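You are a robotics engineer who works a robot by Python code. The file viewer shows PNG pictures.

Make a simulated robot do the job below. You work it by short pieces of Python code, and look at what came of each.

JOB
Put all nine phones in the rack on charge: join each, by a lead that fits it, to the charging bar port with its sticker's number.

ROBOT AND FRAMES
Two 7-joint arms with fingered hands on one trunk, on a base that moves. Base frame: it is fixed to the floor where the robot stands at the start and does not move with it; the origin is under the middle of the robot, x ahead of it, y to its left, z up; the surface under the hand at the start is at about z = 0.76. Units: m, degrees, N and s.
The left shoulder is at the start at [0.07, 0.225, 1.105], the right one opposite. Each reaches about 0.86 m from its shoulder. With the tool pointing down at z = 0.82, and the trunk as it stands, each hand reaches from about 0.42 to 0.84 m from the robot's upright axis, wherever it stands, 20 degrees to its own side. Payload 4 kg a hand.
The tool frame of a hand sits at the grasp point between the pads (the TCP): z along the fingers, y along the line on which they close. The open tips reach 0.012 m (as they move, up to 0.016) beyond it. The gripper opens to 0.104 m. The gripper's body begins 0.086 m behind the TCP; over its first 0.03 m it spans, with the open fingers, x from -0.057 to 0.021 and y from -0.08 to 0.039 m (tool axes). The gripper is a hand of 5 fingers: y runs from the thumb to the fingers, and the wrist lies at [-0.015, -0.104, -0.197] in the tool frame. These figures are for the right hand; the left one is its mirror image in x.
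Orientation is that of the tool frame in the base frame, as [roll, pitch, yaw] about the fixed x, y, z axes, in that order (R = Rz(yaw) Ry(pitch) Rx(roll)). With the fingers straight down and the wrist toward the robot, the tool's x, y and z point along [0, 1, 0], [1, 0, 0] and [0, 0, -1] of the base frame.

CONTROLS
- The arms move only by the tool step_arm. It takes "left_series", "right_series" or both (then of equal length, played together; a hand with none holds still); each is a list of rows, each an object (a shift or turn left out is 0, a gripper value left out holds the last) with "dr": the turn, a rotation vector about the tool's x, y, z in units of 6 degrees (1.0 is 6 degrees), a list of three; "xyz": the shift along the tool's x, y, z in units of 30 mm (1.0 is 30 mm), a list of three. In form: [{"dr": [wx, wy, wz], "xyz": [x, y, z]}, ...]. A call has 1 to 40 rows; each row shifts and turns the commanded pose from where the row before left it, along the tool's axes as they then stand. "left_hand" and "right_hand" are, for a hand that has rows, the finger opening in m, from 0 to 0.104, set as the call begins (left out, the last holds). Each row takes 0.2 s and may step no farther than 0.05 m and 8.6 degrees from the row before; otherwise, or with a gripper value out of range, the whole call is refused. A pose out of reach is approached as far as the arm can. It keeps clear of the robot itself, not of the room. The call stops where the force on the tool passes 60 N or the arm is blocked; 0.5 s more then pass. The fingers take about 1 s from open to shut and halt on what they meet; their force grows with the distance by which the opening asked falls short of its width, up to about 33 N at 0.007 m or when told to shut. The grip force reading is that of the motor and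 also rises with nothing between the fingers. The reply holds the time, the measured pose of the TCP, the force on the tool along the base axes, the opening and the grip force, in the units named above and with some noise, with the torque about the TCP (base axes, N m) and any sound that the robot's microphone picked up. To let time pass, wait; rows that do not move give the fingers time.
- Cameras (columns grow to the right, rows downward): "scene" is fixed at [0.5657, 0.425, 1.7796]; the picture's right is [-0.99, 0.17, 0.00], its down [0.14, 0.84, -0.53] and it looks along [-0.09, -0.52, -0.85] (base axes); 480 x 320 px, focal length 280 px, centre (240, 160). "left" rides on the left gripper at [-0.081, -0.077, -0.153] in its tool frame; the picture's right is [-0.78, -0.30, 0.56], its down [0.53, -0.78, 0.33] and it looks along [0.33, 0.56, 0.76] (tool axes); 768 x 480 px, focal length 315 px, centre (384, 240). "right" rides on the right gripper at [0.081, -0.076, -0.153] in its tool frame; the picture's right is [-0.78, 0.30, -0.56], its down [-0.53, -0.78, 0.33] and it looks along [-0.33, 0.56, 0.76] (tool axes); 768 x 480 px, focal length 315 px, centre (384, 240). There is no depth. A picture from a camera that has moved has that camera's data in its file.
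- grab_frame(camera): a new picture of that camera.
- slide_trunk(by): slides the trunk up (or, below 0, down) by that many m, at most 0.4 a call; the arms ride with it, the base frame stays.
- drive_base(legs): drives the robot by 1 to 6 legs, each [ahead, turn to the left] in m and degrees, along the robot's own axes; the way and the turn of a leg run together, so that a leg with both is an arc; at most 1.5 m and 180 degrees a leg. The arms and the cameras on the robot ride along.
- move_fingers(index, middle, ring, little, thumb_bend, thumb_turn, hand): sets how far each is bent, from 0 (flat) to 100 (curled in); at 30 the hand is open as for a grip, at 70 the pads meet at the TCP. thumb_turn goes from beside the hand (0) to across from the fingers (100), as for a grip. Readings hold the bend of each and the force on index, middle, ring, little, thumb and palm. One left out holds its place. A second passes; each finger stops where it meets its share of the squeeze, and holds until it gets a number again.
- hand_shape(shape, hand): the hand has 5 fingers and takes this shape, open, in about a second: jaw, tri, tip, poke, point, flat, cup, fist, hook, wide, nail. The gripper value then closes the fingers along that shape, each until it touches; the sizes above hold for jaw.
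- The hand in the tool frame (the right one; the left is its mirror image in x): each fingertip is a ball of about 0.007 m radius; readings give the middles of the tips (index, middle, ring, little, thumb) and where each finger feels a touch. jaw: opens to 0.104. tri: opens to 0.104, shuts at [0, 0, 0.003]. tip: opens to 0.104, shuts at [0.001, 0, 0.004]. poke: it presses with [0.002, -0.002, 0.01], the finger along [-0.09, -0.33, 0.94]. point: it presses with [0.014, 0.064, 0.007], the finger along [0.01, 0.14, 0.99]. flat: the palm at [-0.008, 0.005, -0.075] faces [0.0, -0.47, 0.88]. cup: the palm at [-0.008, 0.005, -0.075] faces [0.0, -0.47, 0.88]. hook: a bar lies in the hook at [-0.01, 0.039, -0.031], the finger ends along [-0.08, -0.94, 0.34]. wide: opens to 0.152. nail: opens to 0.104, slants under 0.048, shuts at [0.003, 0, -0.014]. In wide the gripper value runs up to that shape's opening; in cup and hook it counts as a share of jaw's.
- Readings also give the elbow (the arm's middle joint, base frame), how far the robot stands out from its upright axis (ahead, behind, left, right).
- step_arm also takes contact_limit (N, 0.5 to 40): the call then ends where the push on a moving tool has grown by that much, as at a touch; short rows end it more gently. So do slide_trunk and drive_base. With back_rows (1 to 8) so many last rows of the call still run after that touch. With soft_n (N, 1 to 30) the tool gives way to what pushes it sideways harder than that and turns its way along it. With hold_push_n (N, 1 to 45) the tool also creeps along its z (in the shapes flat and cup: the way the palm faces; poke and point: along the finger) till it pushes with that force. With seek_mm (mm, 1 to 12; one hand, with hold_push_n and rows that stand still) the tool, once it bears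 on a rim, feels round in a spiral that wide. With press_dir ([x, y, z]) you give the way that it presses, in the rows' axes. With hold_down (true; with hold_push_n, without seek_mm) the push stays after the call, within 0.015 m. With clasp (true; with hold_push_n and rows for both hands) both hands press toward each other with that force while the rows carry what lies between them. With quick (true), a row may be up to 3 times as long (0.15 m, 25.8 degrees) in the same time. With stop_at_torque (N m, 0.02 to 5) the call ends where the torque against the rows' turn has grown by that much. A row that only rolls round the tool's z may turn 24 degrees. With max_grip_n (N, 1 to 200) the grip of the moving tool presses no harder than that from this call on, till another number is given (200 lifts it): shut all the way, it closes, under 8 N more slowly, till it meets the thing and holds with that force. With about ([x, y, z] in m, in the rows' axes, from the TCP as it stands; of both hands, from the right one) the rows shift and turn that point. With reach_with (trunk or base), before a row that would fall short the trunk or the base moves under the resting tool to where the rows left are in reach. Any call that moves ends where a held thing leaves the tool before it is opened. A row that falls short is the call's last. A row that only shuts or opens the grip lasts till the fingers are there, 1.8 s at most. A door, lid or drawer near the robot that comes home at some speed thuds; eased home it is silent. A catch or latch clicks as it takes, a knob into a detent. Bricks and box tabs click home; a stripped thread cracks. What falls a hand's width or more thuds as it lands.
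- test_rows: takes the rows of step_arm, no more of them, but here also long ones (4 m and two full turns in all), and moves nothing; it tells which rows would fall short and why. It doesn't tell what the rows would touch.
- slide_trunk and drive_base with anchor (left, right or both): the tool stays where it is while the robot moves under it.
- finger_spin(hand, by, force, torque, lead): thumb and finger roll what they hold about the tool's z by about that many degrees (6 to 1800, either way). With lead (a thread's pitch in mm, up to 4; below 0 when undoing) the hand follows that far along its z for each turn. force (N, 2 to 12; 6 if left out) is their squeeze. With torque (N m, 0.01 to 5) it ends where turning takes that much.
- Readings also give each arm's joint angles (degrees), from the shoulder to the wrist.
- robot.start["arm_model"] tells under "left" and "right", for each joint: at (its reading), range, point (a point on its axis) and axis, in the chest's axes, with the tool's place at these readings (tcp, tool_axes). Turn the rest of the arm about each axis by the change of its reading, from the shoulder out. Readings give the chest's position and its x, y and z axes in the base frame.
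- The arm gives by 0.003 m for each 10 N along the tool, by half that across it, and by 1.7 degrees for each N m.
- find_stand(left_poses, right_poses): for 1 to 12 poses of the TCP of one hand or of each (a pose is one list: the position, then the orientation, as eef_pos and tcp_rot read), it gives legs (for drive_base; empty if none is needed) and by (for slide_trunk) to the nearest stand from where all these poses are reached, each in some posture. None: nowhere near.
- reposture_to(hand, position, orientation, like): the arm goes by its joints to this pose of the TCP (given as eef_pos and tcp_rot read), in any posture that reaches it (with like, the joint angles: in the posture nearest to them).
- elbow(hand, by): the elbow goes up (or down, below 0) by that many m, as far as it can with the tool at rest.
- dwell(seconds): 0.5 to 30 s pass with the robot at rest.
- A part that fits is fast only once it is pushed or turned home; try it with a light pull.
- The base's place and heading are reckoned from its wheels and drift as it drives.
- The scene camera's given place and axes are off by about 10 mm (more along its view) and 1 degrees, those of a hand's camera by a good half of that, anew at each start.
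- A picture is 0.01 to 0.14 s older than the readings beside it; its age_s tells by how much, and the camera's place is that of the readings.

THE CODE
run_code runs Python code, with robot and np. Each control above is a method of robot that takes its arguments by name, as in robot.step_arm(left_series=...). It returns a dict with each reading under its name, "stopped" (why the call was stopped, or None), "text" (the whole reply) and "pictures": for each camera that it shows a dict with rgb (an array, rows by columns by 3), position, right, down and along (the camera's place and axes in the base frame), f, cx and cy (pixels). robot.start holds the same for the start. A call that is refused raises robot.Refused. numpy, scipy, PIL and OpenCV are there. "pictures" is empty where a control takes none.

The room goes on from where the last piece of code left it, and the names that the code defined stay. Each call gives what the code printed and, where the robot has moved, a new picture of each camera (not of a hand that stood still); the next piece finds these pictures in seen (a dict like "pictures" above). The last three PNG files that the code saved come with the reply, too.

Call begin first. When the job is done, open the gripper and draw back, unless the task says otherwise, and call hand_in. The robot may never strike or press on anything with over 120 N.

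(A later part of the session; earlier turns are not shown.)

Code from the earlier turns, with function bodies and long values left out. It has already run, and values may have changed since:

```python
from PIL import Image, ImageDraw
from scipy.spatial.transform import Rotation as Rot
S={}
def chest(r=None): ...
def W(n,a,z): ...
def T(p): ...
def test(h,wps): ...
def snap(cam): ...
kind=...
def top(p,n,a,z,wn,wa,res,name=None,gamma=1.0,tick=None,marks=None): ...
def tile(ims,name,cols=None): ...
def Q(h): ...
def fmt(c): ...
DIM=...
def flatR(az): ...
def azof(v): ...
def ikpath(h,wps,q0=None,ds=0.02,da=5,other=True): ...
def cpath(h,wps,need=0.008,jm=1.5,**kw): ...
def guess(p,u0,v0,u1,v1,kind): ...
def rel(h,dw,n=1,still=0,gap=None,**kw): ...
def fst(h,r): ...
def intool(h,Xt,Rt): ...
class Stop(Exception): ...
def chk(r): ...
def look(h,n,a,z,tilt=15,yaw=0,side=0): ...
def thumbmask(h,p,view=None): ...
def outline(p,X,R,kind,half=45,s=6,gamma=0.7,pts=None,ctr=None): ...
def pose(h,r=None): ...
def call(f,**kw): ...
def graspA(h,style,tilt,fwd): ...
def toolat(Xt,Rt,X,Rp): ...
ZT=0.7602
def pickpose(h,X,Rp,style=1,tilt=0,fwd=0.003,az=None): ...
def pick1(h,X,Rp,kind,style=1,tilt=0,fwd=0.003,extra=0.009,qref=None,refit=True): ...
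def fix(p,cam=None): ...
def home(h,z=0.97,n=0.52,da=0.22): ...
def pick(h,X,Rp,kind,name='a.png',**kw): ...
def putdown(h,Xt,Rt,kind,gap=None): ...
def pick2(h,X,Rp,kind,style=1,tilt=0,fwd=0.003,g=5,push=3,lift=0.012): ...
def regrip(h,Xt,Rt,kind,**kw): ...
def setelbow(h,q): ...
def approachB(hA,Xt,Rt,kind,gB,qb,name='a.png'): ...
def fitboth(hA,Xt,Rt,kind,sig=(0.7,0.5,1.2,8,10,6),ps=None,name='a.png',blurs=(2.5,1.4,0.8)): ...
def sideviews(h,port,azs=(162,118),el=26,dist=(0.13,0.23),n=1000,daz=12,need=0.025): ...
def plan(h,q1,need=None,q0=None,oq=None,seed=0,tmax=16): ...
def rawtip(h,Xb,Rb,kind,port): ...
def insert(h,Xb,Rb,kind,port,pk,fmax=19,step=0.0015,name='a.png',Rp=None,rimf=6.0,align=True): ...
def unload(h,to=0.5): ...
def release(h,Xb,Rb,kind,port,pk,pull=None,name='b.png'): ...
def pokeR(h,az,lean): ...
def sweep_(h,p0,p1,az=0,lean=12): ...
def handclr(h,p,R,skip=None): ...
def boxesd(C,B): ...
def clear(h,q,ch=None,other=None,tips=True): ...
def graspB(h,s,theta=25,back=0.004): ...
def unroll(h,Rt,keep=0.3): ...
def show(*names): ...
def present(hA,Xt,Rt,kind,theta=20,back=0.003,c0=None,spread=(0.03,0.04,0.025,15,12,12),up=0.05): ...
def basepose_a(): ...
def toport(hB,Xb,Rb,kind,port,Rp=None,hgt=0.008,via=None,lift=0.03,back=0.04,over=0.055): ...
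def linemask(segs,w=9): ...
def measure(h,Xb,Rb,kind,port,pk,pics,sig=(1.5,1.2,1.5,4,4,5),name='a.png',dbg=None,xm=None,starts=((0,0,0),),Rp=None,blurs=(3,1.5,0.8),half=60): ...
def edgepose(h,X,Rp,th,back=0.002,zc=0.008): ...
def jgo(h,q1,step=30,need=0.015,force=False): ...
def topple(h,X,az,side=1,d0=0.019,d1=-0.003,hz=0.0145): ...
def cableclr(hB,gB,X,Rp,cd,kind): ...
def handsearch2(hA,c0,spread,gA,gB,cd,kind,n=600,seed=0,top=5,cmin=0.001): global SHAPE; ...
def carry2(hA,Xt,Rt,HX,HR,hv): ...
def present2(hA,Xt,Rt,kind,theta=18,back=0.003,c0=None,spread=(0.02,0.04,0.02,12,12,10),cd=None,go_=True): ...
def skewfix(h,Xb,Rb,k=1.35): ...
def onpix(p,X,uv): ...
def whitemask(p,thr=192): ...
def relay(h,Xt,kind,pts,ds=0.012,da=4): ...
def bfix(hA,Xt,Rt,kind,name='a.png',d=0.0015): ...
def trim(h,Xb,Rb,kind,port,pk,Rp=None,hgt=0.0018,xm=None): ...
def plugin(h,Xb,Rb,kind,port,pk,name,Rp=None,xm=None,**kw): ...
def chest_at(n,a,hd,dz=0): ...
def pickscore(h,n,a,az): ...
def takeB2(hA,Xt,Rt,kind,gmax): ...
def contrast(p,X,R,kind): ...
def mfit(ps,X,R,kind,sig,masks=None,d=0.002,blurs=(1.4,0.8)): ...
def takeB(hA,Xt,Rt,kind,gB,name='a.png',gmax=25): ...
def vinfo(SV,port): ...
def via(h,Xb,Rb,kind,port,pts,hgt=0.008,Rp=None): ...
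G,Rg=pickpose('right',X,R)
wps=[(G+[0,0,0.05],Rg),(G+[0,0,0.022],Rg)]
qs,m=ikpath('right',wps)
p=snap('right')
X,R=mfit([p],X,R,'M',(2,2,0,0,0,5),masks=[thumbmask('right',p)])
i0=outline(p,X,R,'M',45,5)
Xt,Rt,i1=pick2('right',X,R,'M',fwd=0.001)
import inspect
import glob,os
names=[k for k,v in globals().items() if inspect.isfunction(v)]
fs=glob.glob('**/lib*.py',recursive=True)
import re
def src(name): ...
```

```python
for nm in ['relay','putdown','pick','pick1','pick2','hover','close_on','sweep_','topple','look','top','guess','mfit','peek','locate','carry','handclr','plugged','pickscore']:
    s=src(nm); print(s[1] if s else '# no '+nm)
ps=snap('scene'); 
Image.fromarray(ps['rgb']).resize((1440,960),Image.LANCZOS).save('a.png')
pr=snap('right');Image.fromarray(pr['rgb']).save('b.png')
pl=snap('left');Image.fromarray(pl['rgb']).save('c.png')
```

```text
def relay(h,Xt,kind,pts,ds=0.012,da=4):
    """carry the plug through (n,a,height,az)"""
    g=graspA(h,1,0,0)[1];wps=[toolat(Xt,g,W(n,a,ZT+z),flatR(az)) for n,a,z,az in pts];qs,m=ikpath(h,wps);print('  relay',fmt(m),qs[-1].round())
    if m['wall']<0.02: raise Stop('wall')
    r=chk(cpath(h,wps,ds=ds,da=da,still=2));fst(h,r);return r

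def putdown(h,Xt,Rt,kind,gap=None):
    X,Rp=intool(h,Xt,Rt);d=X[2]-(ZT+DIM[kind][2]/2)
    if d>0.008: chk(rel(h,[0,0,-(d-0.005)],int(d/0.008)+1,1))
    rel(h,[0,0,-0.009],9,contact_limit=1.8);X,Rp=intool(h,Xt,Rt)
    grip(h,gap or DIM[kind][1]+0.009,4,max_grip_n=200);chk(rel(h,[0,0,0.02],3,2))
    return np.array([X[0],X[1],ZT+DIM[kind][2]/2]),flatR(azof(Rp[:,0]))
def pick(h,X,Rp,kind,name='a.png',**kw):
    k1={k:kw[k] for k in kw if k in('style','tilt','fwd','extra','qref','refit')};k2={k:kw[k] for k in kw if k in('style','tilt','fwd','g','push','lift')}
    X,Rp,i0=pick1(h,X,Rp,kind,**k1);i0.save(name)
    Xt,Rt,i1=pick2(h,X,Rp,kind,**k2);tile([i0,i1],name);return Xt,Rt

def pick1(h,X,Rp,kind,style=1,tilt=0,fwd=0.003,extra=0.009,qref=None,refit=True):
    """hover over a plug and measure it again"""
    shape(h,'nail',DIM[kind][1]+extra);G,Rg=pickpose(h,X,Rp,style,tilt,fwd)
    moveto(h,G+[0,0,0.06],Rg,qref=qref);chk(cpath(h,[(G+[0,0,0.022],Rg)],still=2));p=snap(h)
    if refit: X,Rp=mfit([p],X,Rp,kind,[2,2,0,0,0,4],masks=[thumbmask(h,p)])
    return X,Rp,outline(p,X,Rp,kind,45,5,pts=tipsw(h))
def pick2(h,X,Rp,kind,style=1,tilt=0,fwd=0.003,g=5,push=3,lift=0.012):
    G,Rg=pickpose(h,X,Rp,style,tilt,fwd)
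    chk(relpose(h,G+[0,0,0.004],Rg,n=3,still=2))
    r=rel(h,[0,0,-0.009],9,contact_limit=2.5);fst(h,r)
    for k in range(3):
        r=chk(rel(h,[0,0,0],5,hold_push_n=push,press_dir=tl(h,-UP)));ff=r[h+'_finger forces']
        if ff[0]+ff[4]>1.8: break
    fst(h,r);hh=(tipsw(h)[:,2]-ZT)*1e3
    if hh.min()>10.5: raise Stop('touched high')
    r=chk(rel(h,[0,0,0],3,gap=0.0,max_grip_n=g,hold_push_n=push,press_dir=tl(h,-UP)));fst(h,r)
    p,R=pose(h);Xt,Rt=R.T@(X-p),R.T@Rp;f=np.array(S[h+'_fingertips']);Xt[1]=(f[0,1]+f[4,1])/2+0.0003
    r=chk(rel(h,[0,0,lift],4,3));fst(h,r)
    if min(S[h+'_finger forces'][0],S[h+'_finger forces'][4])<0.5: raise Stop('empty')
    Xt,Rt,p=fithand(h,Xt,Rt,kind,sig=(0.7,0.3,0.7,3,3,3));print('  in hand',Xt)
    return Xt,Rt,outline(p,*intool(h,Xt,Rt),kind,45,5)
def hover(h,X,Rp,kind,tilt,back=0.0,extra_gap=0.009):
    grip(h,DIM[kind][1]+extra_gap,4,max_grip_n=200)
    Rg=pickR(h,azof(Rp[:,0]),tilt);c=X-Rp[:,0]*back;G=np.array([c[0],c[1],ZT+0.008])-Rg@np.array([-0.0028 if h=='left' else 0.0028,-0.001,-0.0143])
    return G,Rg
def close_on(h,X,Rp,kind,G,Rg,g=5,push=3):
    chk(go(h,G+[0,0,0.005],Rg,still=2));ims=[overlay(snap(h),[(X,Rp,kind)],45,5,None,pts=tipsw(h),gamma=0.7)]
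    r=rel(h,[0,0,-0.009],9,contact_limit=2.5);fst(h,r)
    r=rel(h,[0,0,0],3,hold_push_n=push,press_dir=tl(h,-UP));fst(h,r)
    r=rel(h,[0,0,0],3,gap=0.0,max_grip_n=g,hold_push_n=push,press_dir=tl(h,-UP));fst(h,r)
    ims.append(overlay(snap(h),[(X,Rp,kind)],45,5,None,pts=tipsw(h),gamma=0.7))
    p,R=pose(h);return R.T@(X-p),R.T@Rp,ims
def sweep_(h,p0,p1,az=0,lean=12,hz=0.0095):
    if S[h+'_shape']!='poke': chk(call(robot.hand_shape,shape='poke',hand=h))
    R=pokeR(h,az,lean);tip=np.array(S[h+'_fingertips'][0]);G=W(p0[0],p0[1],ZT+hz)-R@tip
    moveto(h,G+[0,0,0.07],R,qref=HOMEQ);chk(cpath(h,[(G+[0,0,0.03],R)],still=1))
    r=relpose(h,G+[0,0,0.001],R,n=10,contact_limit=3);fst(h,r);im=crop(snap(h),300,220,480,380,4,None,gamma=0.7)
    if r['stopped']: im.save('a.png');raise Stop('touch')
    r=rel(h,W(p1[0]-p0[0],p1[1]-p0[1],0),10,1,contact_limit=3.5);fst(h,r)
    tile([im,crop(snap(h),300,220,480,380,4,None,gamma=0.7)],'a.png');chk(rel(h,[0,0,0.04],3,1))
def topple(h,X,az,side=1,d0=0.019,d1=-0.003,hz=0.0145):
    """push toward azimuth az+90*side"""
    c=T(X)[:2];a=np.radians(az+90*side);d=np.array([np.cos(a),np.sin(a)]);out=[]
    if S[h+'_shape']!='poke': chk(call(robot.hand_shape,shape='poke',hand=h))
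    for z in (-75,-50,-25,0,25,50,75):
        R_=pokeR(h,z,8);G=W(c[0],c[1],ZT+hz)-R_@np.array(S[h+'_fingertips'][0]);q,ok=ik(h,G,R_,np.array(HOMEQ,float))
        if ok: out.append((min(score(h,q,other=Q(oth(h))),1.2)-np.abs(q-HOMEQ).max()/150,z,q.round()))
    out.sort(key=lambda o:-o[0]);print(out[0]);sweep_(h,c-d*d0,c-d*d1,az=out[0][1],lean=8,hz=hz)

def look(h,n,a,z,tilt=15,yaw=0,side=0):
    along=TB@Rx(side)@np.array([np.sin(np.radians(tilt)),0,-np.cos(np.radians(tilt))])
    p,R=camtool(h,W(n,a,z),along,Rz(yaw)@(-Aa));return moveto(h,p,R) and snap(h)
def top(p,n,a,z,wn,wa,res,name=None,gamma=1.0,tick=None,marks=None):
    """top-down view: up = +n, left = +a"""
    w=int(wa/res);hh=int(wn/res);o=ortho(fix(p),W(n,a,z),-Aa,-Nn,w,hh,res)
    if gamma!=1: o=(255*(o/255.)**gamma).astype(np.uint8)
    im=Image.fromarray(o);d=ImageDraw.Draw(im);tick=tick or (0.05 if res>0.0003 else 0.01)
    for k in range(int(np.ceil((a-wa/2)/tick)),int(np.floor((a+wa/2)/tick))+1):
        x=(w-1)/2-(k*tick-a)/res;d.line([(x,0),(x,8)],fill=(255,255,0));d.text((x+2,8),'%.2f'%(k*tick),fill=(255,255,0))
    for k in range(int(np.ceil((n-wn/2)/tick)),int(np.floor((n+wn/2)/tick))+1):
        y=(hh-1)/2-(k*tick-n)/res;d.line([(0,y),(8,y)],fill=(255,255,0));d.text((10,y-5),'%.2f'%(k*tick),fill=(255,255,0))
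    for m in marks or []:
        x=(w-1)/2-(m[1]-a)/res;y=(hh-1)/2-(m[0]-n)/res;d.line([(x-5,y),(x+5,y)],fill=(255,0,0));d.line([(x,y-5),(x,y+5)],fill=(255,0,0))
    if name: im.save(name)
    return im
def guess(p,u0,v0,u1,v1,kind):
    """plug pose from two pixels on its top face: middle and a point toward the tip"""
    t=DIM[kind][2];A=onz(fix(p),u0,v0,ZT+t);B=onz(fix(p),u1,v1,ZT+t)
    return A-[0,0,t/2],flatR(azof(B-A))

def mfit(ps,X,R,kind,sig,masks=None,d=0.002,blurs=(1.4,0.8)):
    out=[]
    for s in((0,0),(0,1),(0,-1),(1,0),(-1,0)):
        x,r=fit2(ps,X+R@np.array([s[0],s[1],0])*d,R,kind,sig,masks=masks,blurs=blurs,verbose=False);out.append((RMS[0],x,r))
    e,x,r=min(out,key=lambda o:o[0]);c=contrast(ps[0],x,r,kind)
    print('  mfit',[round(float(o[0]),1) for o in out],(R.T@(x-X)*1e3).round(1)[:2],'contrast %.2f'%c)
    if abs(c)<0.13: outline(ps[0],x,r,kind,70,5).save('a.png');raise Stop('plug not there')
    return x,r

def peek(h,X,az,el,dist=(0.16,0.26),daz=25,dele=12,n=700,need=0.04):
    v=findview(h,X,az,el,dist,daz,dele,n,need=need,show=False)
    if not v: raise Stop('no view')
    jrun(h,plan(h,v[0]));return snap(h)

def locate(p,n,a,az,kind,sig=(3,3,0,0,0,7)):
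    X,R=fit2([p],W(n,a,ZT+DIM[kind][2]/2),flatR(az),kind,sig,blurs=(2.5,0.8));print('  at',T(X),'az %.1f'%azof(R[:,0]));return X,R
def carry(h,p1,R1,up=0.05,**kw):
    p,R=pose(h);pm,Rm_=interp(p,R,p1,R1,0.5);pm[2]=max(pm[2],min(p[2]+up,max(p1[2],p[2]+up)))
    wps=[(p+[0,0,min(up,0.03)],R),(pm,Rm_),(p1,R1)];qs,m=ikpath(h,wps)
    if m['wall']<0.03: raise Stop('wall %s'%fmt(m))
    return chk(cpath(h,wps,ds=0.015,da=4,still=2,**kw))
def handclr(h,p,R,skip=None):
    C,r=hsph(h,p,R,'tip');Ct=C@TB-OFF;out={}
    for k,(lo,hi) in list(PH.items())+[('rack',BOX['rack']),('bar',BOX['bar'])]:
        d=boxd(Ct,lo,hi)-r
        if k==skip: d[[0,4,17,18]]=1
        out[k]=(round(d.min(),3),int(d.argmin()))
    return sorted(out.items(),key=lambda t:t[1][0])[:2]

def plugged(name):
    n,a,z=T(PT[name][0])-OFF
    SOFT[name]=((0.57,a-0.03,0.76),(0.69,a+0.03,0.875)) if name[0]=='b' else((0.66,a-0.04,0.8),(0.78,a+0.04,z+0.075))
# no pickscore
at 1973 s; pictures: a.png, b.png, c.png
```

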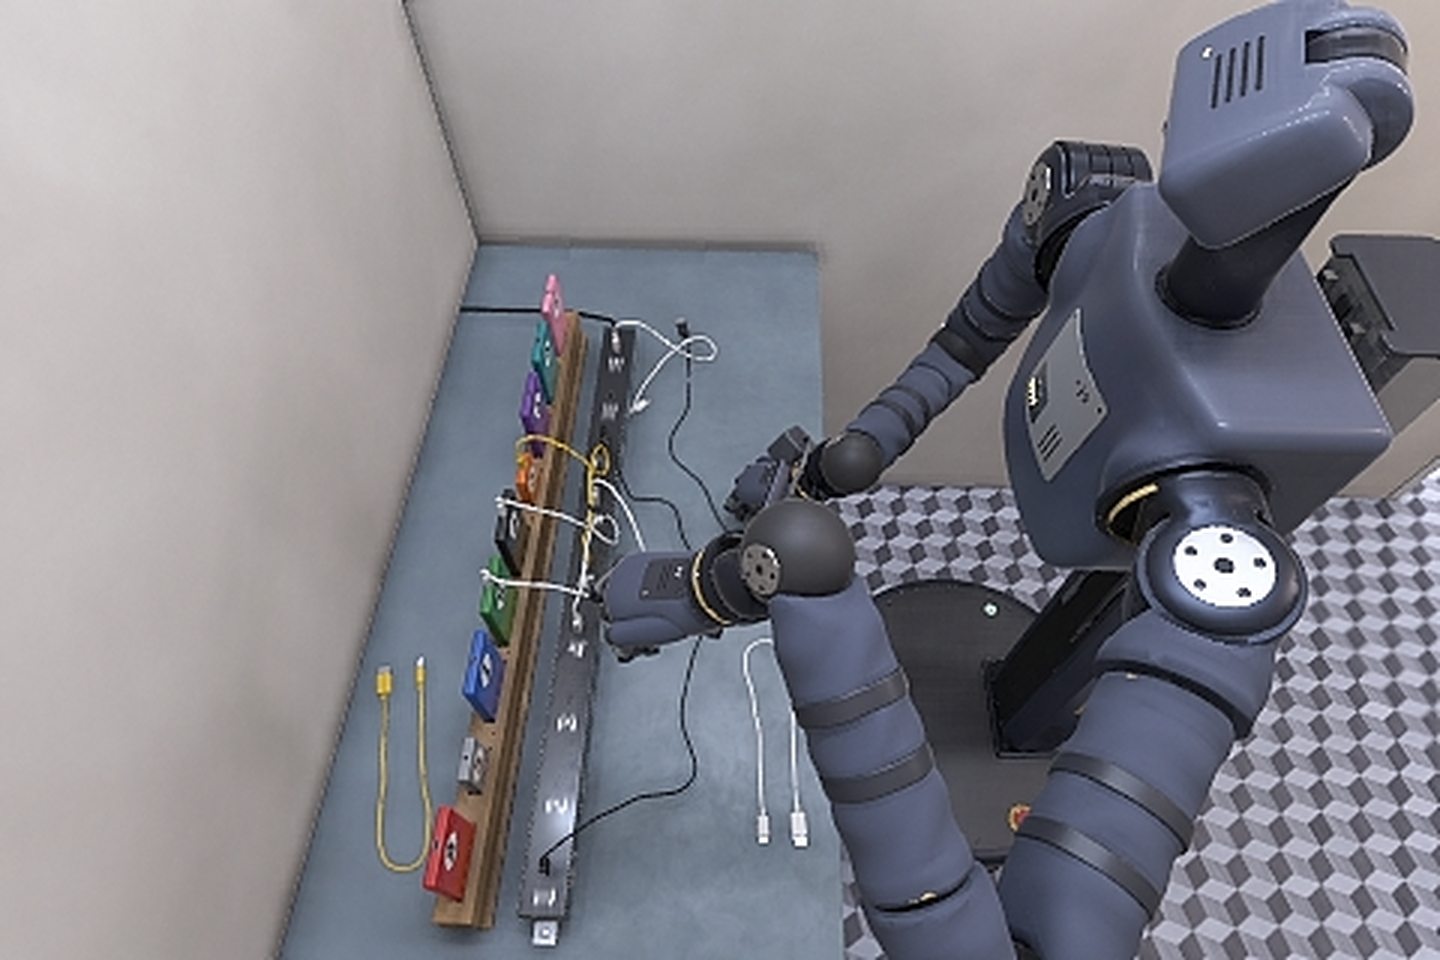

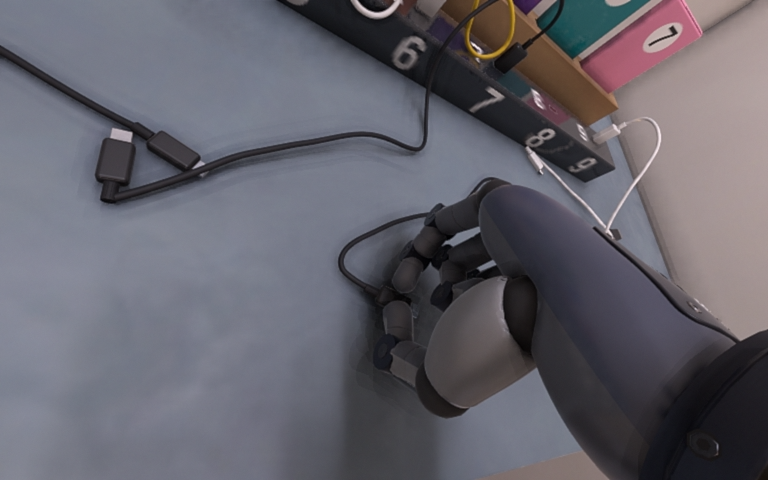

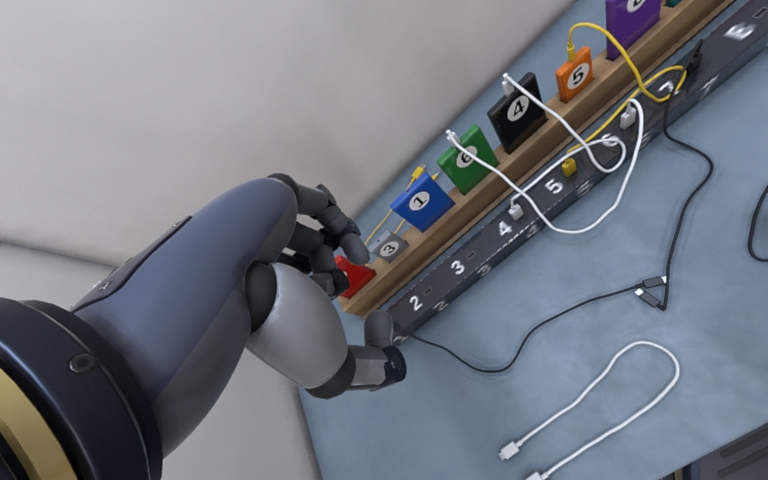

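```python
print(kind, Xt, T(intool('right',Xt,Rt)[0]), azof(intool('right',Xt,Rt)[1][:,0]))
fst('right',S)
try:
    relay('right',Xt,'M',[(0.43,0.02,0.025,-118),(0.43,0.07,0.03,-125),(0.43,0.115,0.03,-130)],ds=0.008)
except Stop as e: print('STOP',e)
ps=snap('scene'); 
Image.fromarray(ps['rgb'][60:260,130:330]).resize((1000,1000),Image.LANCZOS).save('a.png')
```

```text
C [ 0.0039 -0.0017 -0.0107] [ 0.4292 -0.0298  0.7745] -114.13567874421683
  tips [[0.0042, 0.0085, -0.0132], [0.0035, -0.0123, -0.0157]] touch [[0.0022, 0.0042, -0.0081], [-0.0011, -0.0069, -0.0073]] ff [3.9, 0.0, 0.0, 0.0, 3.6, 0.0] grip 4.9 gap 0.0056 h [16.8 19.3] F [-0.2  0.   0.3] 
  relay {'table': 0.034, 'bar': 0.157, 'rack': 0.227, 'phones': 0.26, 'wall': 0.298, 'body': -0.0, 'other': 0.17, 'jm': 5.386} [  11.  -13.  -57.   92.  -37. -110.   85.]
Traceback (most recent call last):
  File "code205", line 4, in <module>
    relay('right',Xt,'M',[(0.43,0.02,0.025,-118),(0.43,0.07,0.03,-125),(0.43,0.115,0.03,-130)],ds=0.008)
    ~~~~~^^^^^^^^^^^^^^^^^^^^^^^^^^^^^^^^^^^^^^^^^^^^^^^^^^^^^^^^^^^^^^^^^^^^^^^^^^^^^^^^^^^^^^^^^^^^^^^
RuntimeError: {'table': 0.034, 'bar': 0.157, 'rack': 0.227, 'phones': 0.26, 'wall': 0.298, 'body': -0.0, 'other': 0.17, 'jm': 5.386} every row is in reach
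right fingertips at the last pose, as now bent (base frame): [[0.452, 0.012, 0.793], [0.435, 0.014, 0.837], [0.42, 0.005, 0.844], [0.41, -0.002, 0.849], [0.438, 0.028, 0.795]]
at 1973 s; pictures: scene
```

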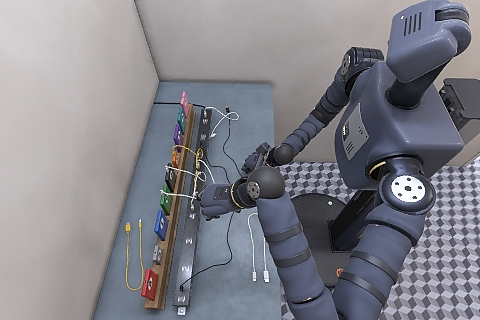

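```python
g=graspA('right',1,0,0)[1]
for pts in [[(0.44,0.02,0.025,-112),(0.46,0.07,0.03,-108),(0.47,0.115,0.035,-105)],
            [(0.44,0.02,0.025,-112),(0.46,0.07,0.03,-112),(0.48,0.115,0.035,-115)],
            [(0.43,0.02,0.025,-110),(0.43,0.07,0.03,-105),(0.43,0.115,0.035,-100)]]:
    wps=[toolat(Xt,g,W(n,a,ZT+z),flatR(az)) for n,a,z,az in pts];qs,m=ikpath('right',wps);print(fmt(m),qs[-1].round())
print(src('cpath')[1])
```

```text
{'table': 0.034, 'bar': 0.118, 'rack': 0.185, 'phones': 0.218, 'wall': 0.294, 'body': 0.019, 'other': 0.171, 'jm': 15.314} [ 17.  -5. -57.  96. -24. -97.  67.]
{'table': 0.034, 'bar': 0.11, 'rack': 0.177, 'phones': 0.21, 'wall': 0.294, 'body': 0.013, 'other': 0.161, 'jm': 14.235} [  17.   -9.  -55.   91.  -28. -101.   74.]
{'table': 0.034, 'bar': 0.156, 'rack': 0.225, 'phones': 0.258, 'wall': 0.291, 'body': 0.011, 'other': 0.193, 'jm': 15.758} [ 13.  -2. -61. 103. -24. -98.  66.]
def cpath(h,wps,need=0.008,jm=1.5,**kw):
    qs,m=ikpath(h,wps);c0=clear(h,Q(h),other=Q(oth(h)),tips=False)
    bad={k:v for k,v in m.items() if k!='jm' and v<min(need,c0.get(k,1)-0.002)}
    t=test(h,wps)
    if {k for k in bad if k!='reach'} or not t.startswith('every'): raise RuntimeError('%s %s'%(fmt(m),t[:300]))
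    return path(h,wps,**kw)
at 1973 s; pictures: none, as the robot has not moved
```

```python
try:
    relay('right',Xt,'M',[(0.44,0.02,0.025,-112),(0.46,0.07,0.03,-108),(0.47,0.115,0.035,-105)],ds=0.008)
except Stop as e: print('STOP',e)
ps=snap('scene'); 
Image.fromarray(ps['rgb'][60:260,130:330]).resize((1000,1000),Image.LANCZOS).save('a.png')
```

```text
relay {'table': 0.034, 'bar': 0.118, 'rack': 0.185, 'phones': 0.218, 'wall': 0.294, 'body': 0.019, 'other': 0.171, 'jm': 15.314} [ 17.  -5. -57.  96. -24. -97.  67.]
  tips [[0.0044, 0.0075, -0.0146], [0.0029, -0.0131, -0.0141]] touch [[0.0003, 0.0027, -0.0093], [-0.0017, -0.008, -0.007]] ff [3.9, 0.0, 0.1, 0.0, 4.1, 0.1] grip 5.2 gap 0.006 h [38.5 38. ] F [ 0.1 -0.  -0. ]
at 1977 s; pictures: scene, right, a.png
```

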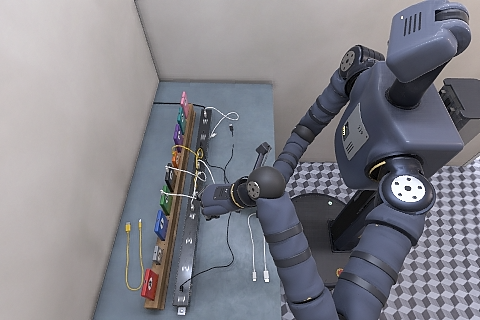

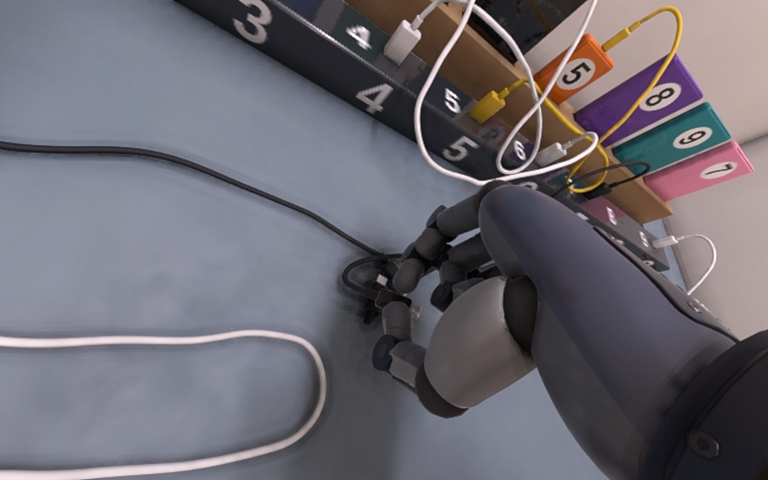

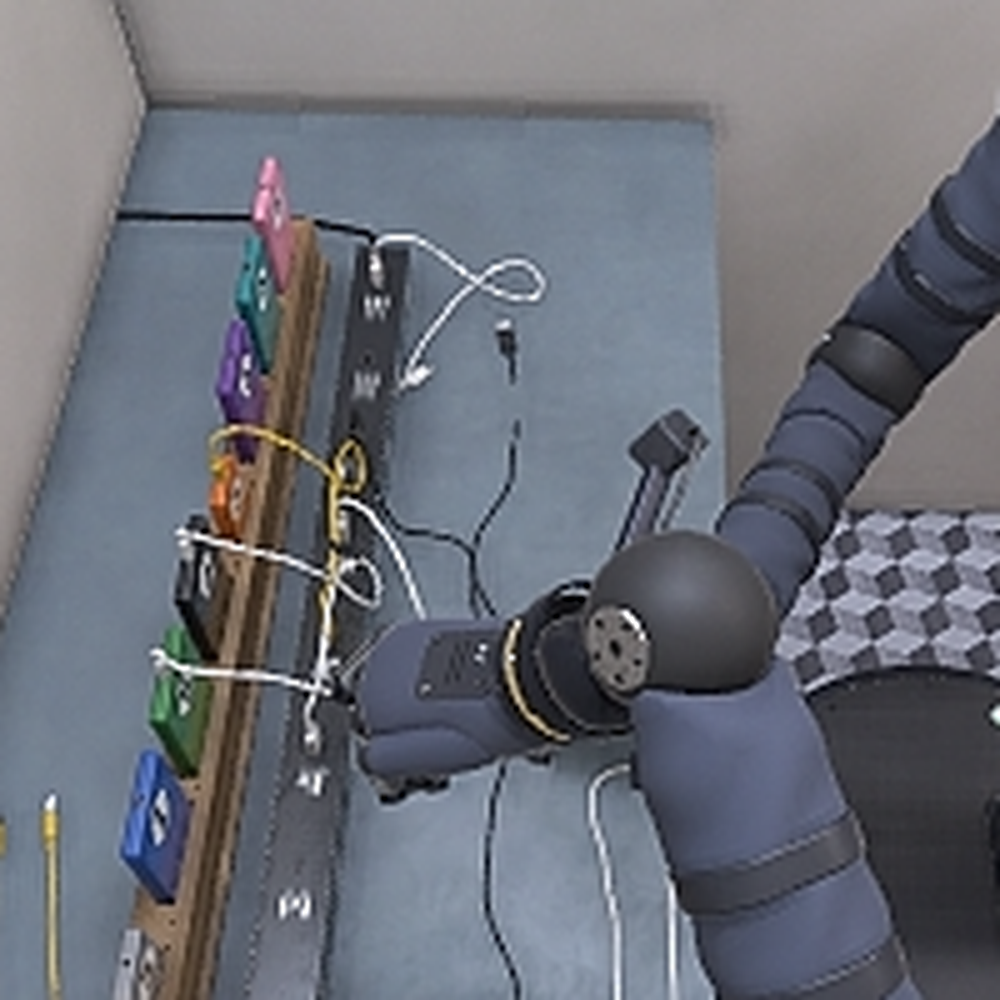

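```python
try:
    relay('right',Xt,'M',[(0.435,0.09,0.04,-102),(0.41,0.05,0.03,-102),(0.405,0.02,0.014,-104)],ds=0.008)
    Xm,Rm=putdown('right',Xt,Rt,'M')
    print(T(Xm),azof(Rm[:,0]))
    chk(rel('right',[0,0,0.06],3,1))
except Stop as e: print('STOP',e)
p=look('right',0.46,-0.16,1.03,tilt=5)
top(p,0.52,-0.13,ZT+0.003,0.36,0.64,0.0005,'a.png',0.8)
```

```text
relay {'table': 0.03, 'bar': 0.129, 'rack': 0.197, 'phones': 0.23, 'wall': 0.282, 'body': 0.017, 'other': 0.175, 'jm': 14.032} [ 10.  15. -62. 116. -20. -98.  73.]
  tips [[0.003, 0.0089, -0.014], [0.0022, -0.0124, -0.0163]] touch [[-0.0007, 0.0037, -0.0081], [-0.0007, -0.0069, -0.008]] ff [3.1, 0.1, 0.0, 0.0, 3.4, 0.1] grip 4.7 gap 0.0062 h [17.9 20.1] F [ 0.1 -0.6  0.4] 
[0.4057 0.0198 0.7632] -106.04612401480122
Traceback (most recent call last):
  File "code208", line 5, in <module>
    chk(rel('right',[0,0,0.06],3,1))
        ~~~^^^^^^^^^^^^^^^^^^^^^^^^
TypeError: 'numpy.ndarray' object is not callable
at 1987 s; pictures: scene, right
```

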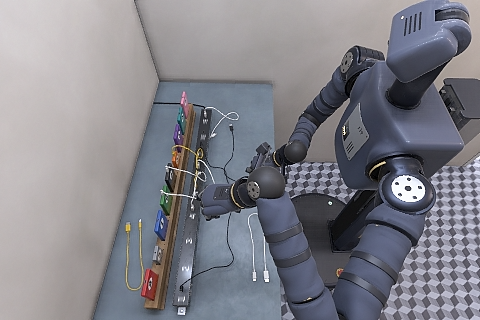

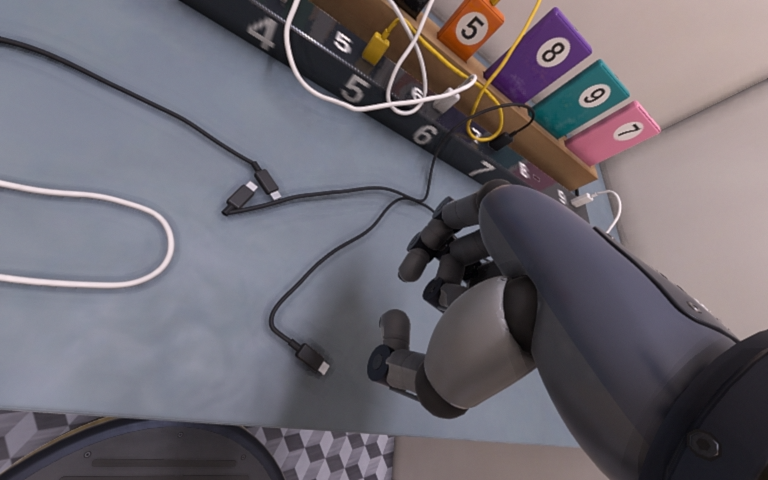

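```python
import ast
bad=set()
for f in fs:
    t=open(f).read()
    for node in ast.parse(t).body:
        if isinstance(node,ast.FunctionDef) and not callable(globals().get(node.name)): bad.add((node.name,f))
        if isinstance(node,ast.Assign) and isinstance(node.value,ast.Lambda):
            for tg in node.targets:
                if isinstance(tg,ast.Name) and not callable(globals().get(tg.id)): bad.add((tg.id,f))
print(bad)
for f in fs:
    for l in open(f).read().split('\n'):
        if re.search(r'(def Rm\(|\bRm\s*=)',l): print(f,l[:200])
```

```text
{('Rm', 'lib0.py')}
lib0.py def Rm(rpy): return Rot.from_euler('xyz', rpy, degrees=True).as_matrix()
at 1987 s; pictures: none, as the robot has not moved
```

```python
def Rm(rpy): return Rot.from_euler('xyz', rpy, degrees=True).as_matrix()
import dis,types
def gl(co):
    out={i.argval for i in dis.get_instructions(co) if i.opname=='LOAD_GLOBAL'}
    for c in co.co_consts:
        if isinstance(c,types.CodeType): out|=gl(c)
    return out
used=set()
for k,v in list(globals().items()):
    if inspect.isfunction(v) and v.__globals__ is globals() and k not in('gl','src'): used|=gl(v.__code__)
import builtins
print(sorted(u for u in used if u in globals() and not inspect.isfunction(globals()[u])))
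r=call(robot.dwell,seconds=0.5);print(T(pose('right')[0]))
p=look('right',0.46,-0.16,1.03,tilt=5)
top(p,0.52,-0.13,ZT+0.003,0.36,0.64,0.0005,'a.png',0.8)
```

```text
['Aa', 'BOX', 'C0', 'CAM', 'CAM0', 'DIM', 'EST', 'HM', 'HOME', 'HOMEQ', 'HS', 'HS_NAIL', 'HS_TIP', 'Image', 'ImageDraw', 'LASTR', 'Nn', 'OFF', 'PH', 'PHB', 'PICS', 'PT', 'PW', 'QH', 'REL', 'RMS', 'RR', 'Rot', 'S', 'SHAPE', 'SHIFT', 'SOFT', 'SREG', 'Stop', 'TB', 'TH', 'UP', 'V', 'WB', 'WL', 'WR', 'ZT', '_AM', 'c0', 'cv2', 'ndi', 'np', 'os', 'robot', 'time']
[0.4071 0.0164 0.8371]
at 1992 s; pictures: scene, right, a.png
```

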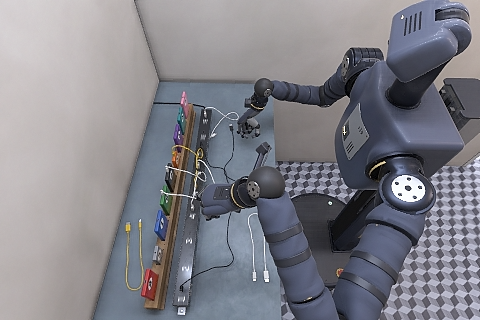

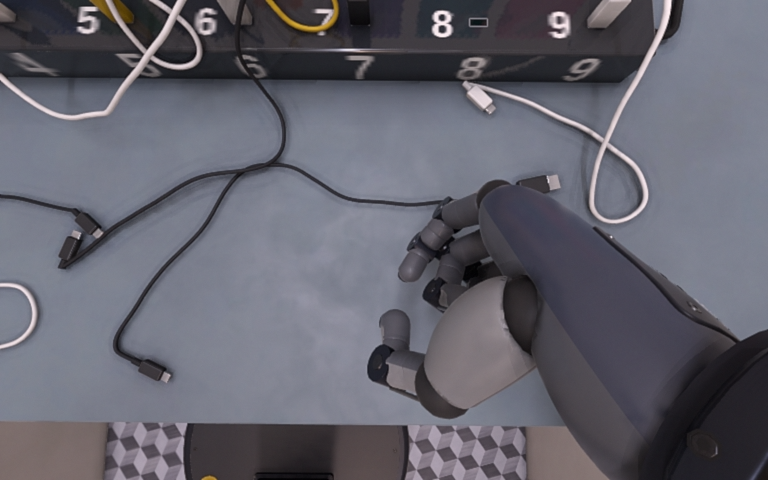

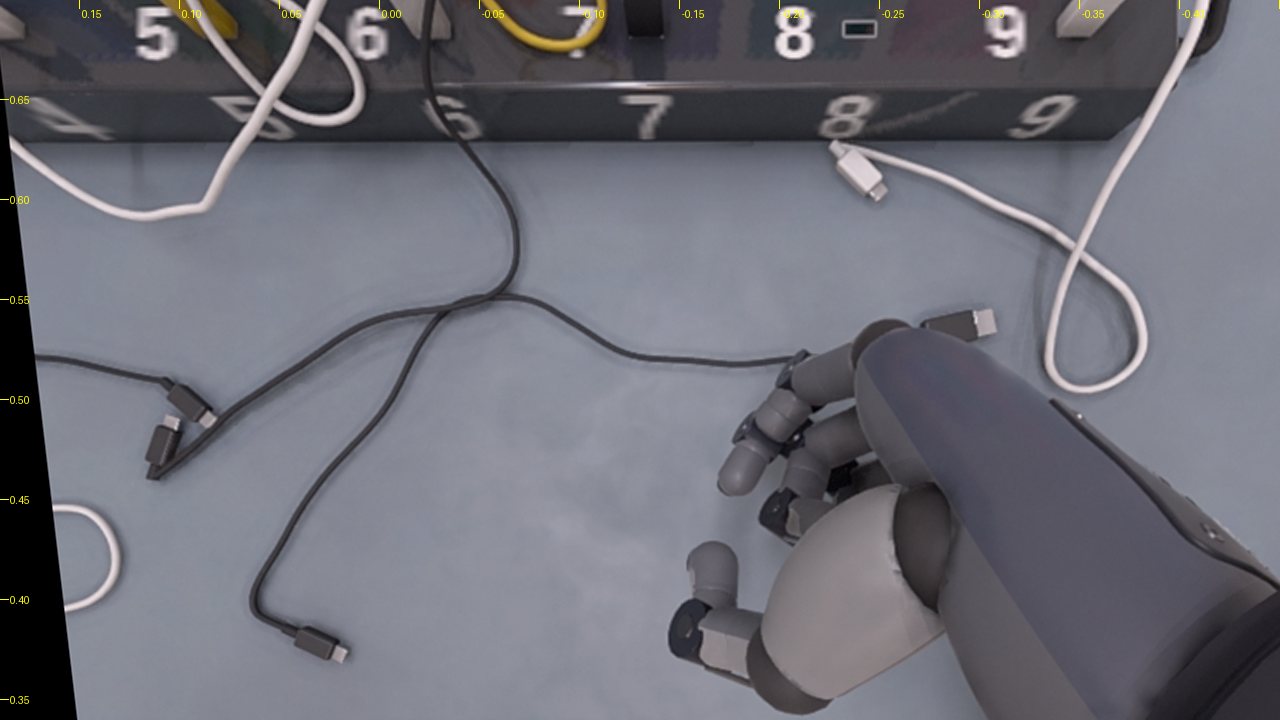

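```python
print(DIM['A'], S['chest_position'] if 'chest_position' in S else [k for k in S if 'chest' in k])
X,R=guess(p,535,184,553,182,'A');print(T(X),azof(R[:,0]))
X,R=mfit([fix(p)],X,R,'A',(3,3,0,0,0,8),masks=[thumbmask('right',p)])
print(T(X),azof(R[:,0]))
sc,q=pickscore('right',T(X)[0],T(X)[1],azof(R[:,0]));print(sc,q)
X,R,im=pick1('right',X,R,'A',qref=q);im.save('a.png');print(T(X),azof(R[:,0]))
```

```text
[0.0256, 0.0151, 0.0078, 0.009, 0.012, 0.0045] ['chest position', 'chest axes']
[ 0.5354 -0.2844  0.7641] -82.9232427050642
  mfit [6.4, 6.4, 6.0, 6.0, 6.5] [-0.5 -1.1] contrast -0.43
[ 0.5342 -0.284   0.7641] -76.6971698263312
1.4 [ -0.285   35.7028  -4.617  100.3545  38.0103 -58.5197  -3.7979]
  mfit [4.6, 4.6, 4.6, 4.6, 4.6] [0.4 0.2] contrast -0.61
[ 0.5344 -0.2843  0.7641] -77.2375592156413
at 1998 s; pictures: scene, right, a.png
```

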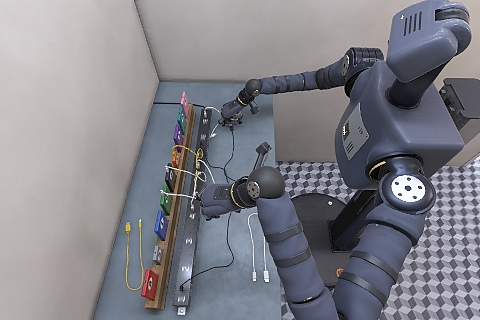

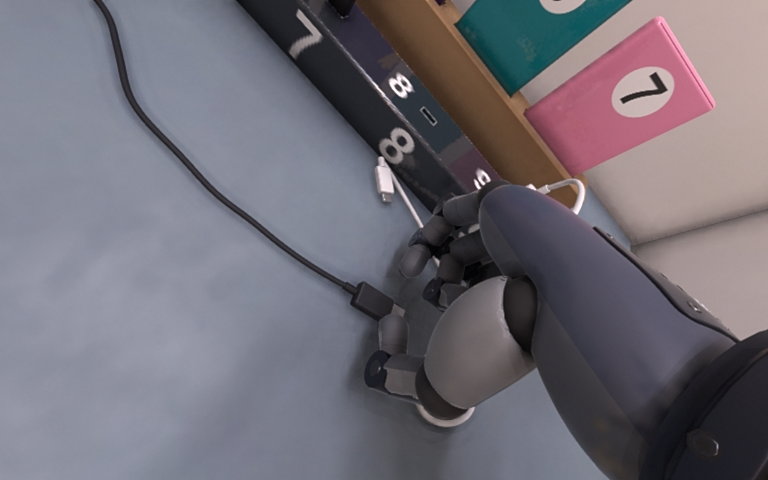

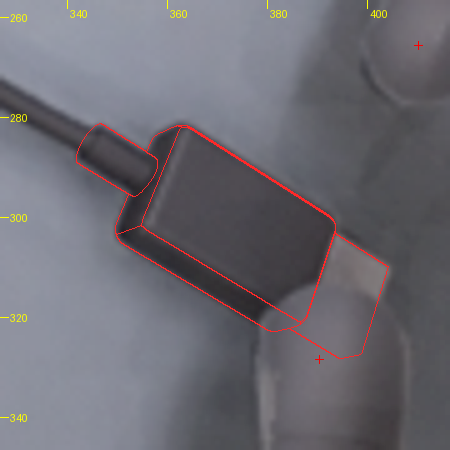

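```python
try:
    Xt,Rt,im=pick2('right',X,R,'A');im.save('a.png')
    if Xt[2]>-0.007: raise Stop('shallow')
    relay('right',Xt,'A',[(0.53,-0.28,0.04,-75),(0.45,-0.21,0.07,-48),(0.41,-0.16,0.05,-20),(0.45,-0.145,0.025,-10),(0.53,-0.14,0.014,-10)])
except Stop as e: print('STOP',e)
```

```text
tips [[0.0014, 0.0188, -0.0149], [0.0018, -0.0201, -0.0155]] touch [[0.006, 0.0146, -0.0073], [0.002, -0.0209, -0.0076]] ff [1.3, 0.1, 0.0, 0.2, 0.5, 0.0] grip 0.1 gap 0.024 h [7.9 8.3] F [0.8 0.1 1.3] stopped in row 8 (right hand): the force on the tool changed by as much as was asked; the commanded pose now lies on the row's line, as far along as the tool got
  tips [[0.0014, 0.0188, -0.0149], [0.0022, -0.0195, -0.0153]] touch [[0.0061, 0.0149, -0.0072], [0.0022, -0.0192, -0.0069]] ff [2.0, 0.0, 0.1, 0.0, 0.6, 0.0] grip 0.0 gap 0.0245 h [7.7 7.9] F [0.7 0.1 2.7] 
  tips [[0.0033, 0.0118, -0.0135], [0.0027, -0.0147, -0.0157]] touch [[0.0027, 0.0094, -0.0106], [0.0013, -0.0091, -0.0136]] ff [6.8, 0.1, 0.1, 0.1, 4.8, 0.1] grip 4.6 gap 0.0118 h [6.1 8.2] F [ 0.8 -0.   2.8] 
  tips [[0.003, 0.0115, -0.0131], [0.0027, -0.0147, -0.0157]] touch [[0.0017, 0.0068, -0.0104], [0.0023, -0.0092, -0.013]] ff [5.8, 0.0, 0.0, 0.0, 5.7, 0.1] grip 5.3 gap 0.0111 h [17.4 19.9] F [ 0.2 -0.   0.1] 
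fit2 A x -1.3(0.2) y 0.1(0.2) z -0.1(0.3) R -2.4(1.1) P -1.6(0.6) Y 2.1(0.4) rms 4.8 
  in hand [ 0.0071 -0.001  -0.0113]
  relay {'table': 0.029, 'bar': 0.038, 'rack': 0.106, 'phones': 0.137, 'wall': 0.091, 'body': 0.152, 'other': 0.438, 'jm': 24.211} [ 26.  36. -34.  86.  74. -71. -60.]
  tips [[0.003, 0.0115, -0.0131], [0.0027, -0.0147, -0.0157]] touch [[0.0015, 0.0069, -0.0122], [0.0021, -0.0092, -0.0118]] ff [5.7, 0.1, 0.0, 0.1, 5.8, 0.0] grip 4.9 gap 0.011 h [16.1 18.6] F [ 0.2 -0.2 -0.3]
at 2012 s; pictures: scene, right, a.png
```

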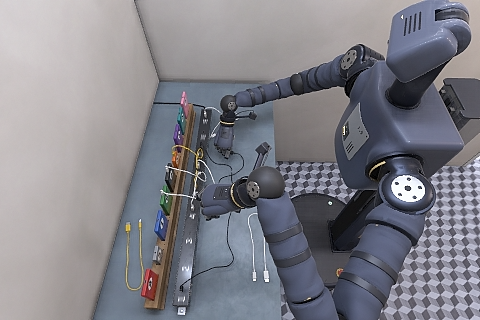

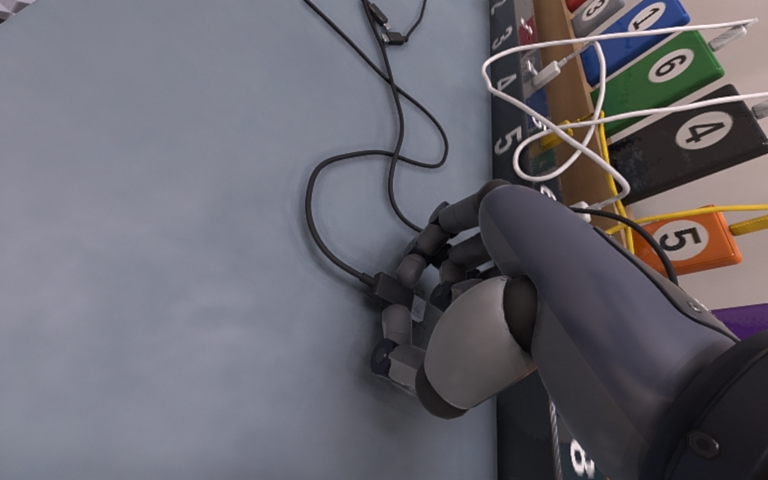

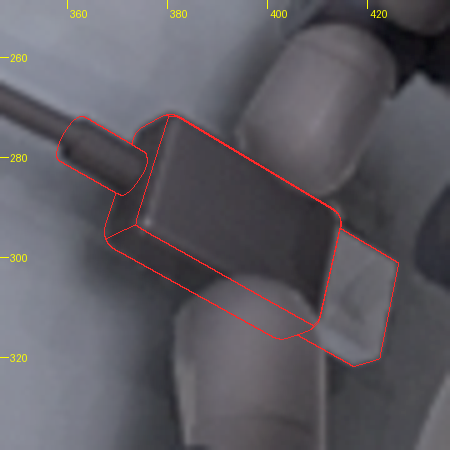

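```python
X,R=putdown('right',Xt,Rt,'A');print(T(X),azof(R[:,0]))
chk(rel('right',[0,0,0.03],3,1))
p=snap('right')
try:
    X,R=mfit([p],X,R,'A',(3,3,0,0,0,8),masks=[thumbmask('right',p)]);print(T(X),azof(R[:,0]))
    outline(p,X,R,'A',60,5).save('a.png')
except Stop as e: print(e)
print(pickscore('left',T(X)[0],T(X)[1],azof(R[:,0])))
```

```text
[ 0.5307 -0.1401  0.7641] -8.56576319829038
  mfit [8.2, 8.2, 5.1, 8.3, 7.3] [ 0.9 -6. ] contrast -0.58
[ 0.5307 -0.1462  0.7641] -24.94763531674204
(-9, None)
at 2019 s; pictures: scene, right, a.png
```

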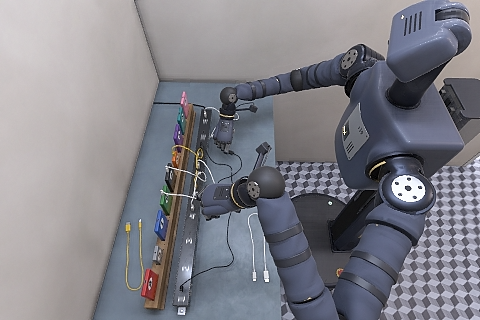

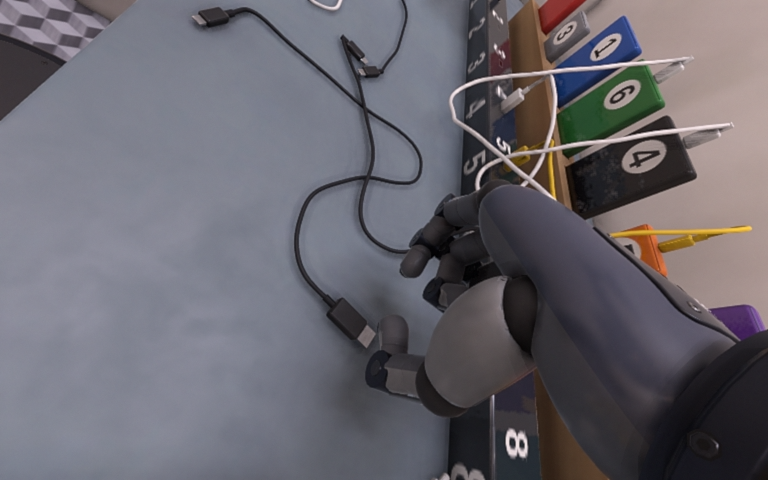

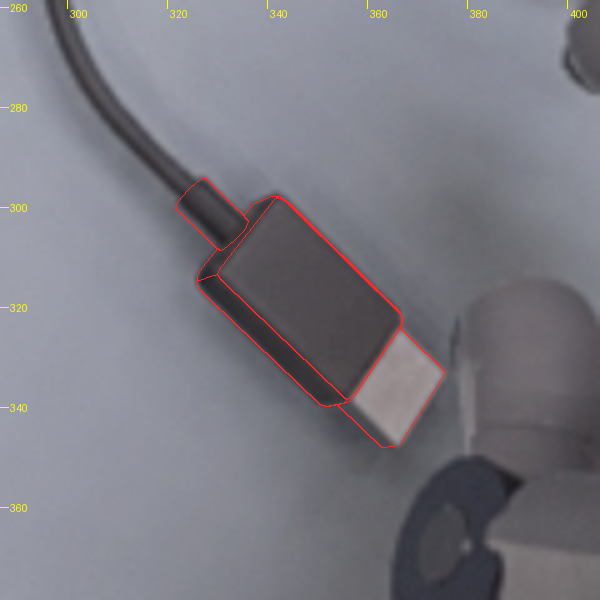

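```python
chk(rel('right',[0,0,0.06],3,1))
home('right',1.10,da=0.27); home('left',1.10)
print(T(pose('left')[0]),T(pose('right')[0]))
r=call(robot.slide_trunk,by=-0.10);print(r['stopped'],S['chest position'],T(pose('left')[0]),T(pose('right')[0]))
print(pickscore('left',T(X)[0],T(X)[1],azof(R[:,0])))
```

```text
[0.5205 0.2657 1.0996] [ 0.5204 -0.2249  1.0997]
None [0.0498, 0.0338, 1.1104] [0.5198 0.2653 1.0003] [ 0.5191 -0.2242  1.0005]
(np.float64(0.5147767069632064), array([ 75.555 , -11.6749, -98.5905,  45.1684, 119.5144, -59.1289, -70.7025]))
at 2028 s; pictures: scene, right, left
```

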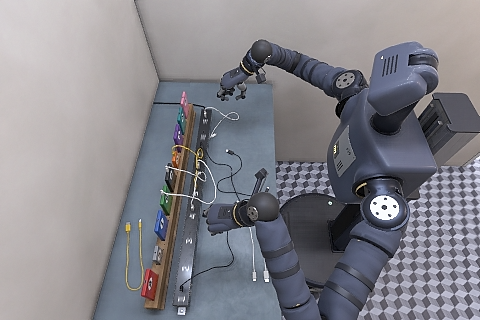

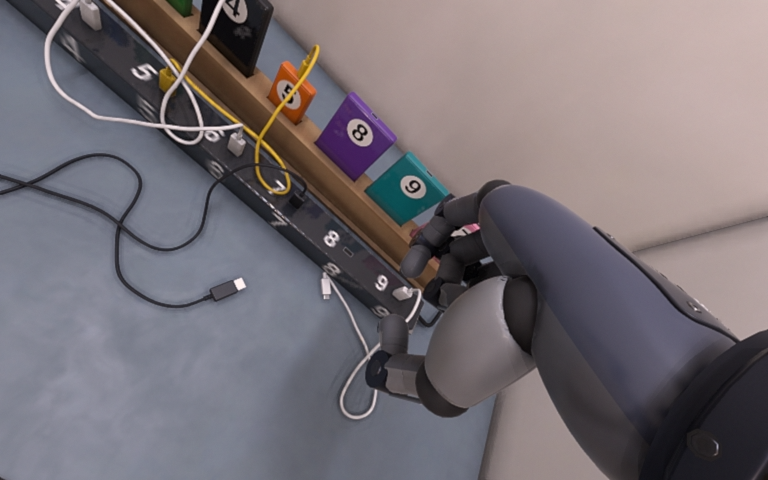

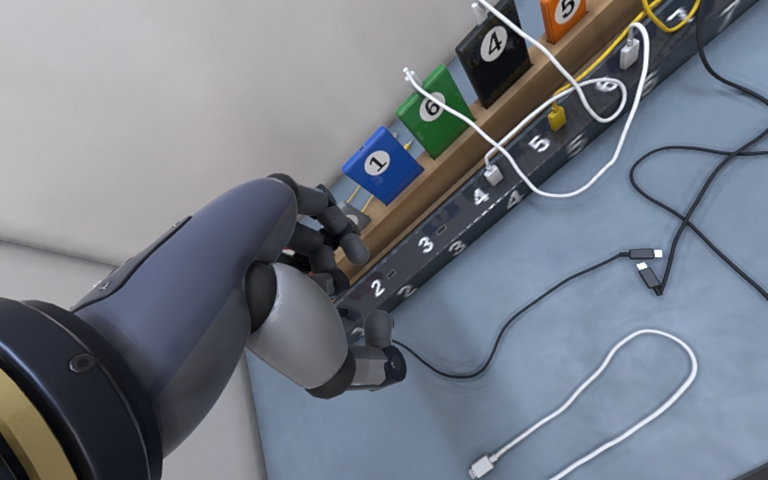

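```python
sc,q=pickscore('left',T(X)[0],T(X)[1],azof(R[:,0]))
X,R,im=pick1('left',X,R,'A',qref=q);im.save('a.png');print(T(X),azof(R[:,0]),Q('left').round(),fmt(clear('left',Q('left'),other=Q('right'))))
```

```text
mfit [5.0, 5.1, 5.0, 5.1, 5.0] [-1.6 -0. ] contrast -0.65
[ 0.5293 -0.1455  0.7641] -25.632235373085873 [ 73. -11. -86.  48. 106. -65. -66.] {'table': 0.024, 'bar': 0.053, 'rack': 0.109, 'phones': 0.107, 'wall': 0.29, 'body': 0.177, 'other': 0.106, 'soft': -0.012}
at 2039 s; pictures: scene, left, a.png
```

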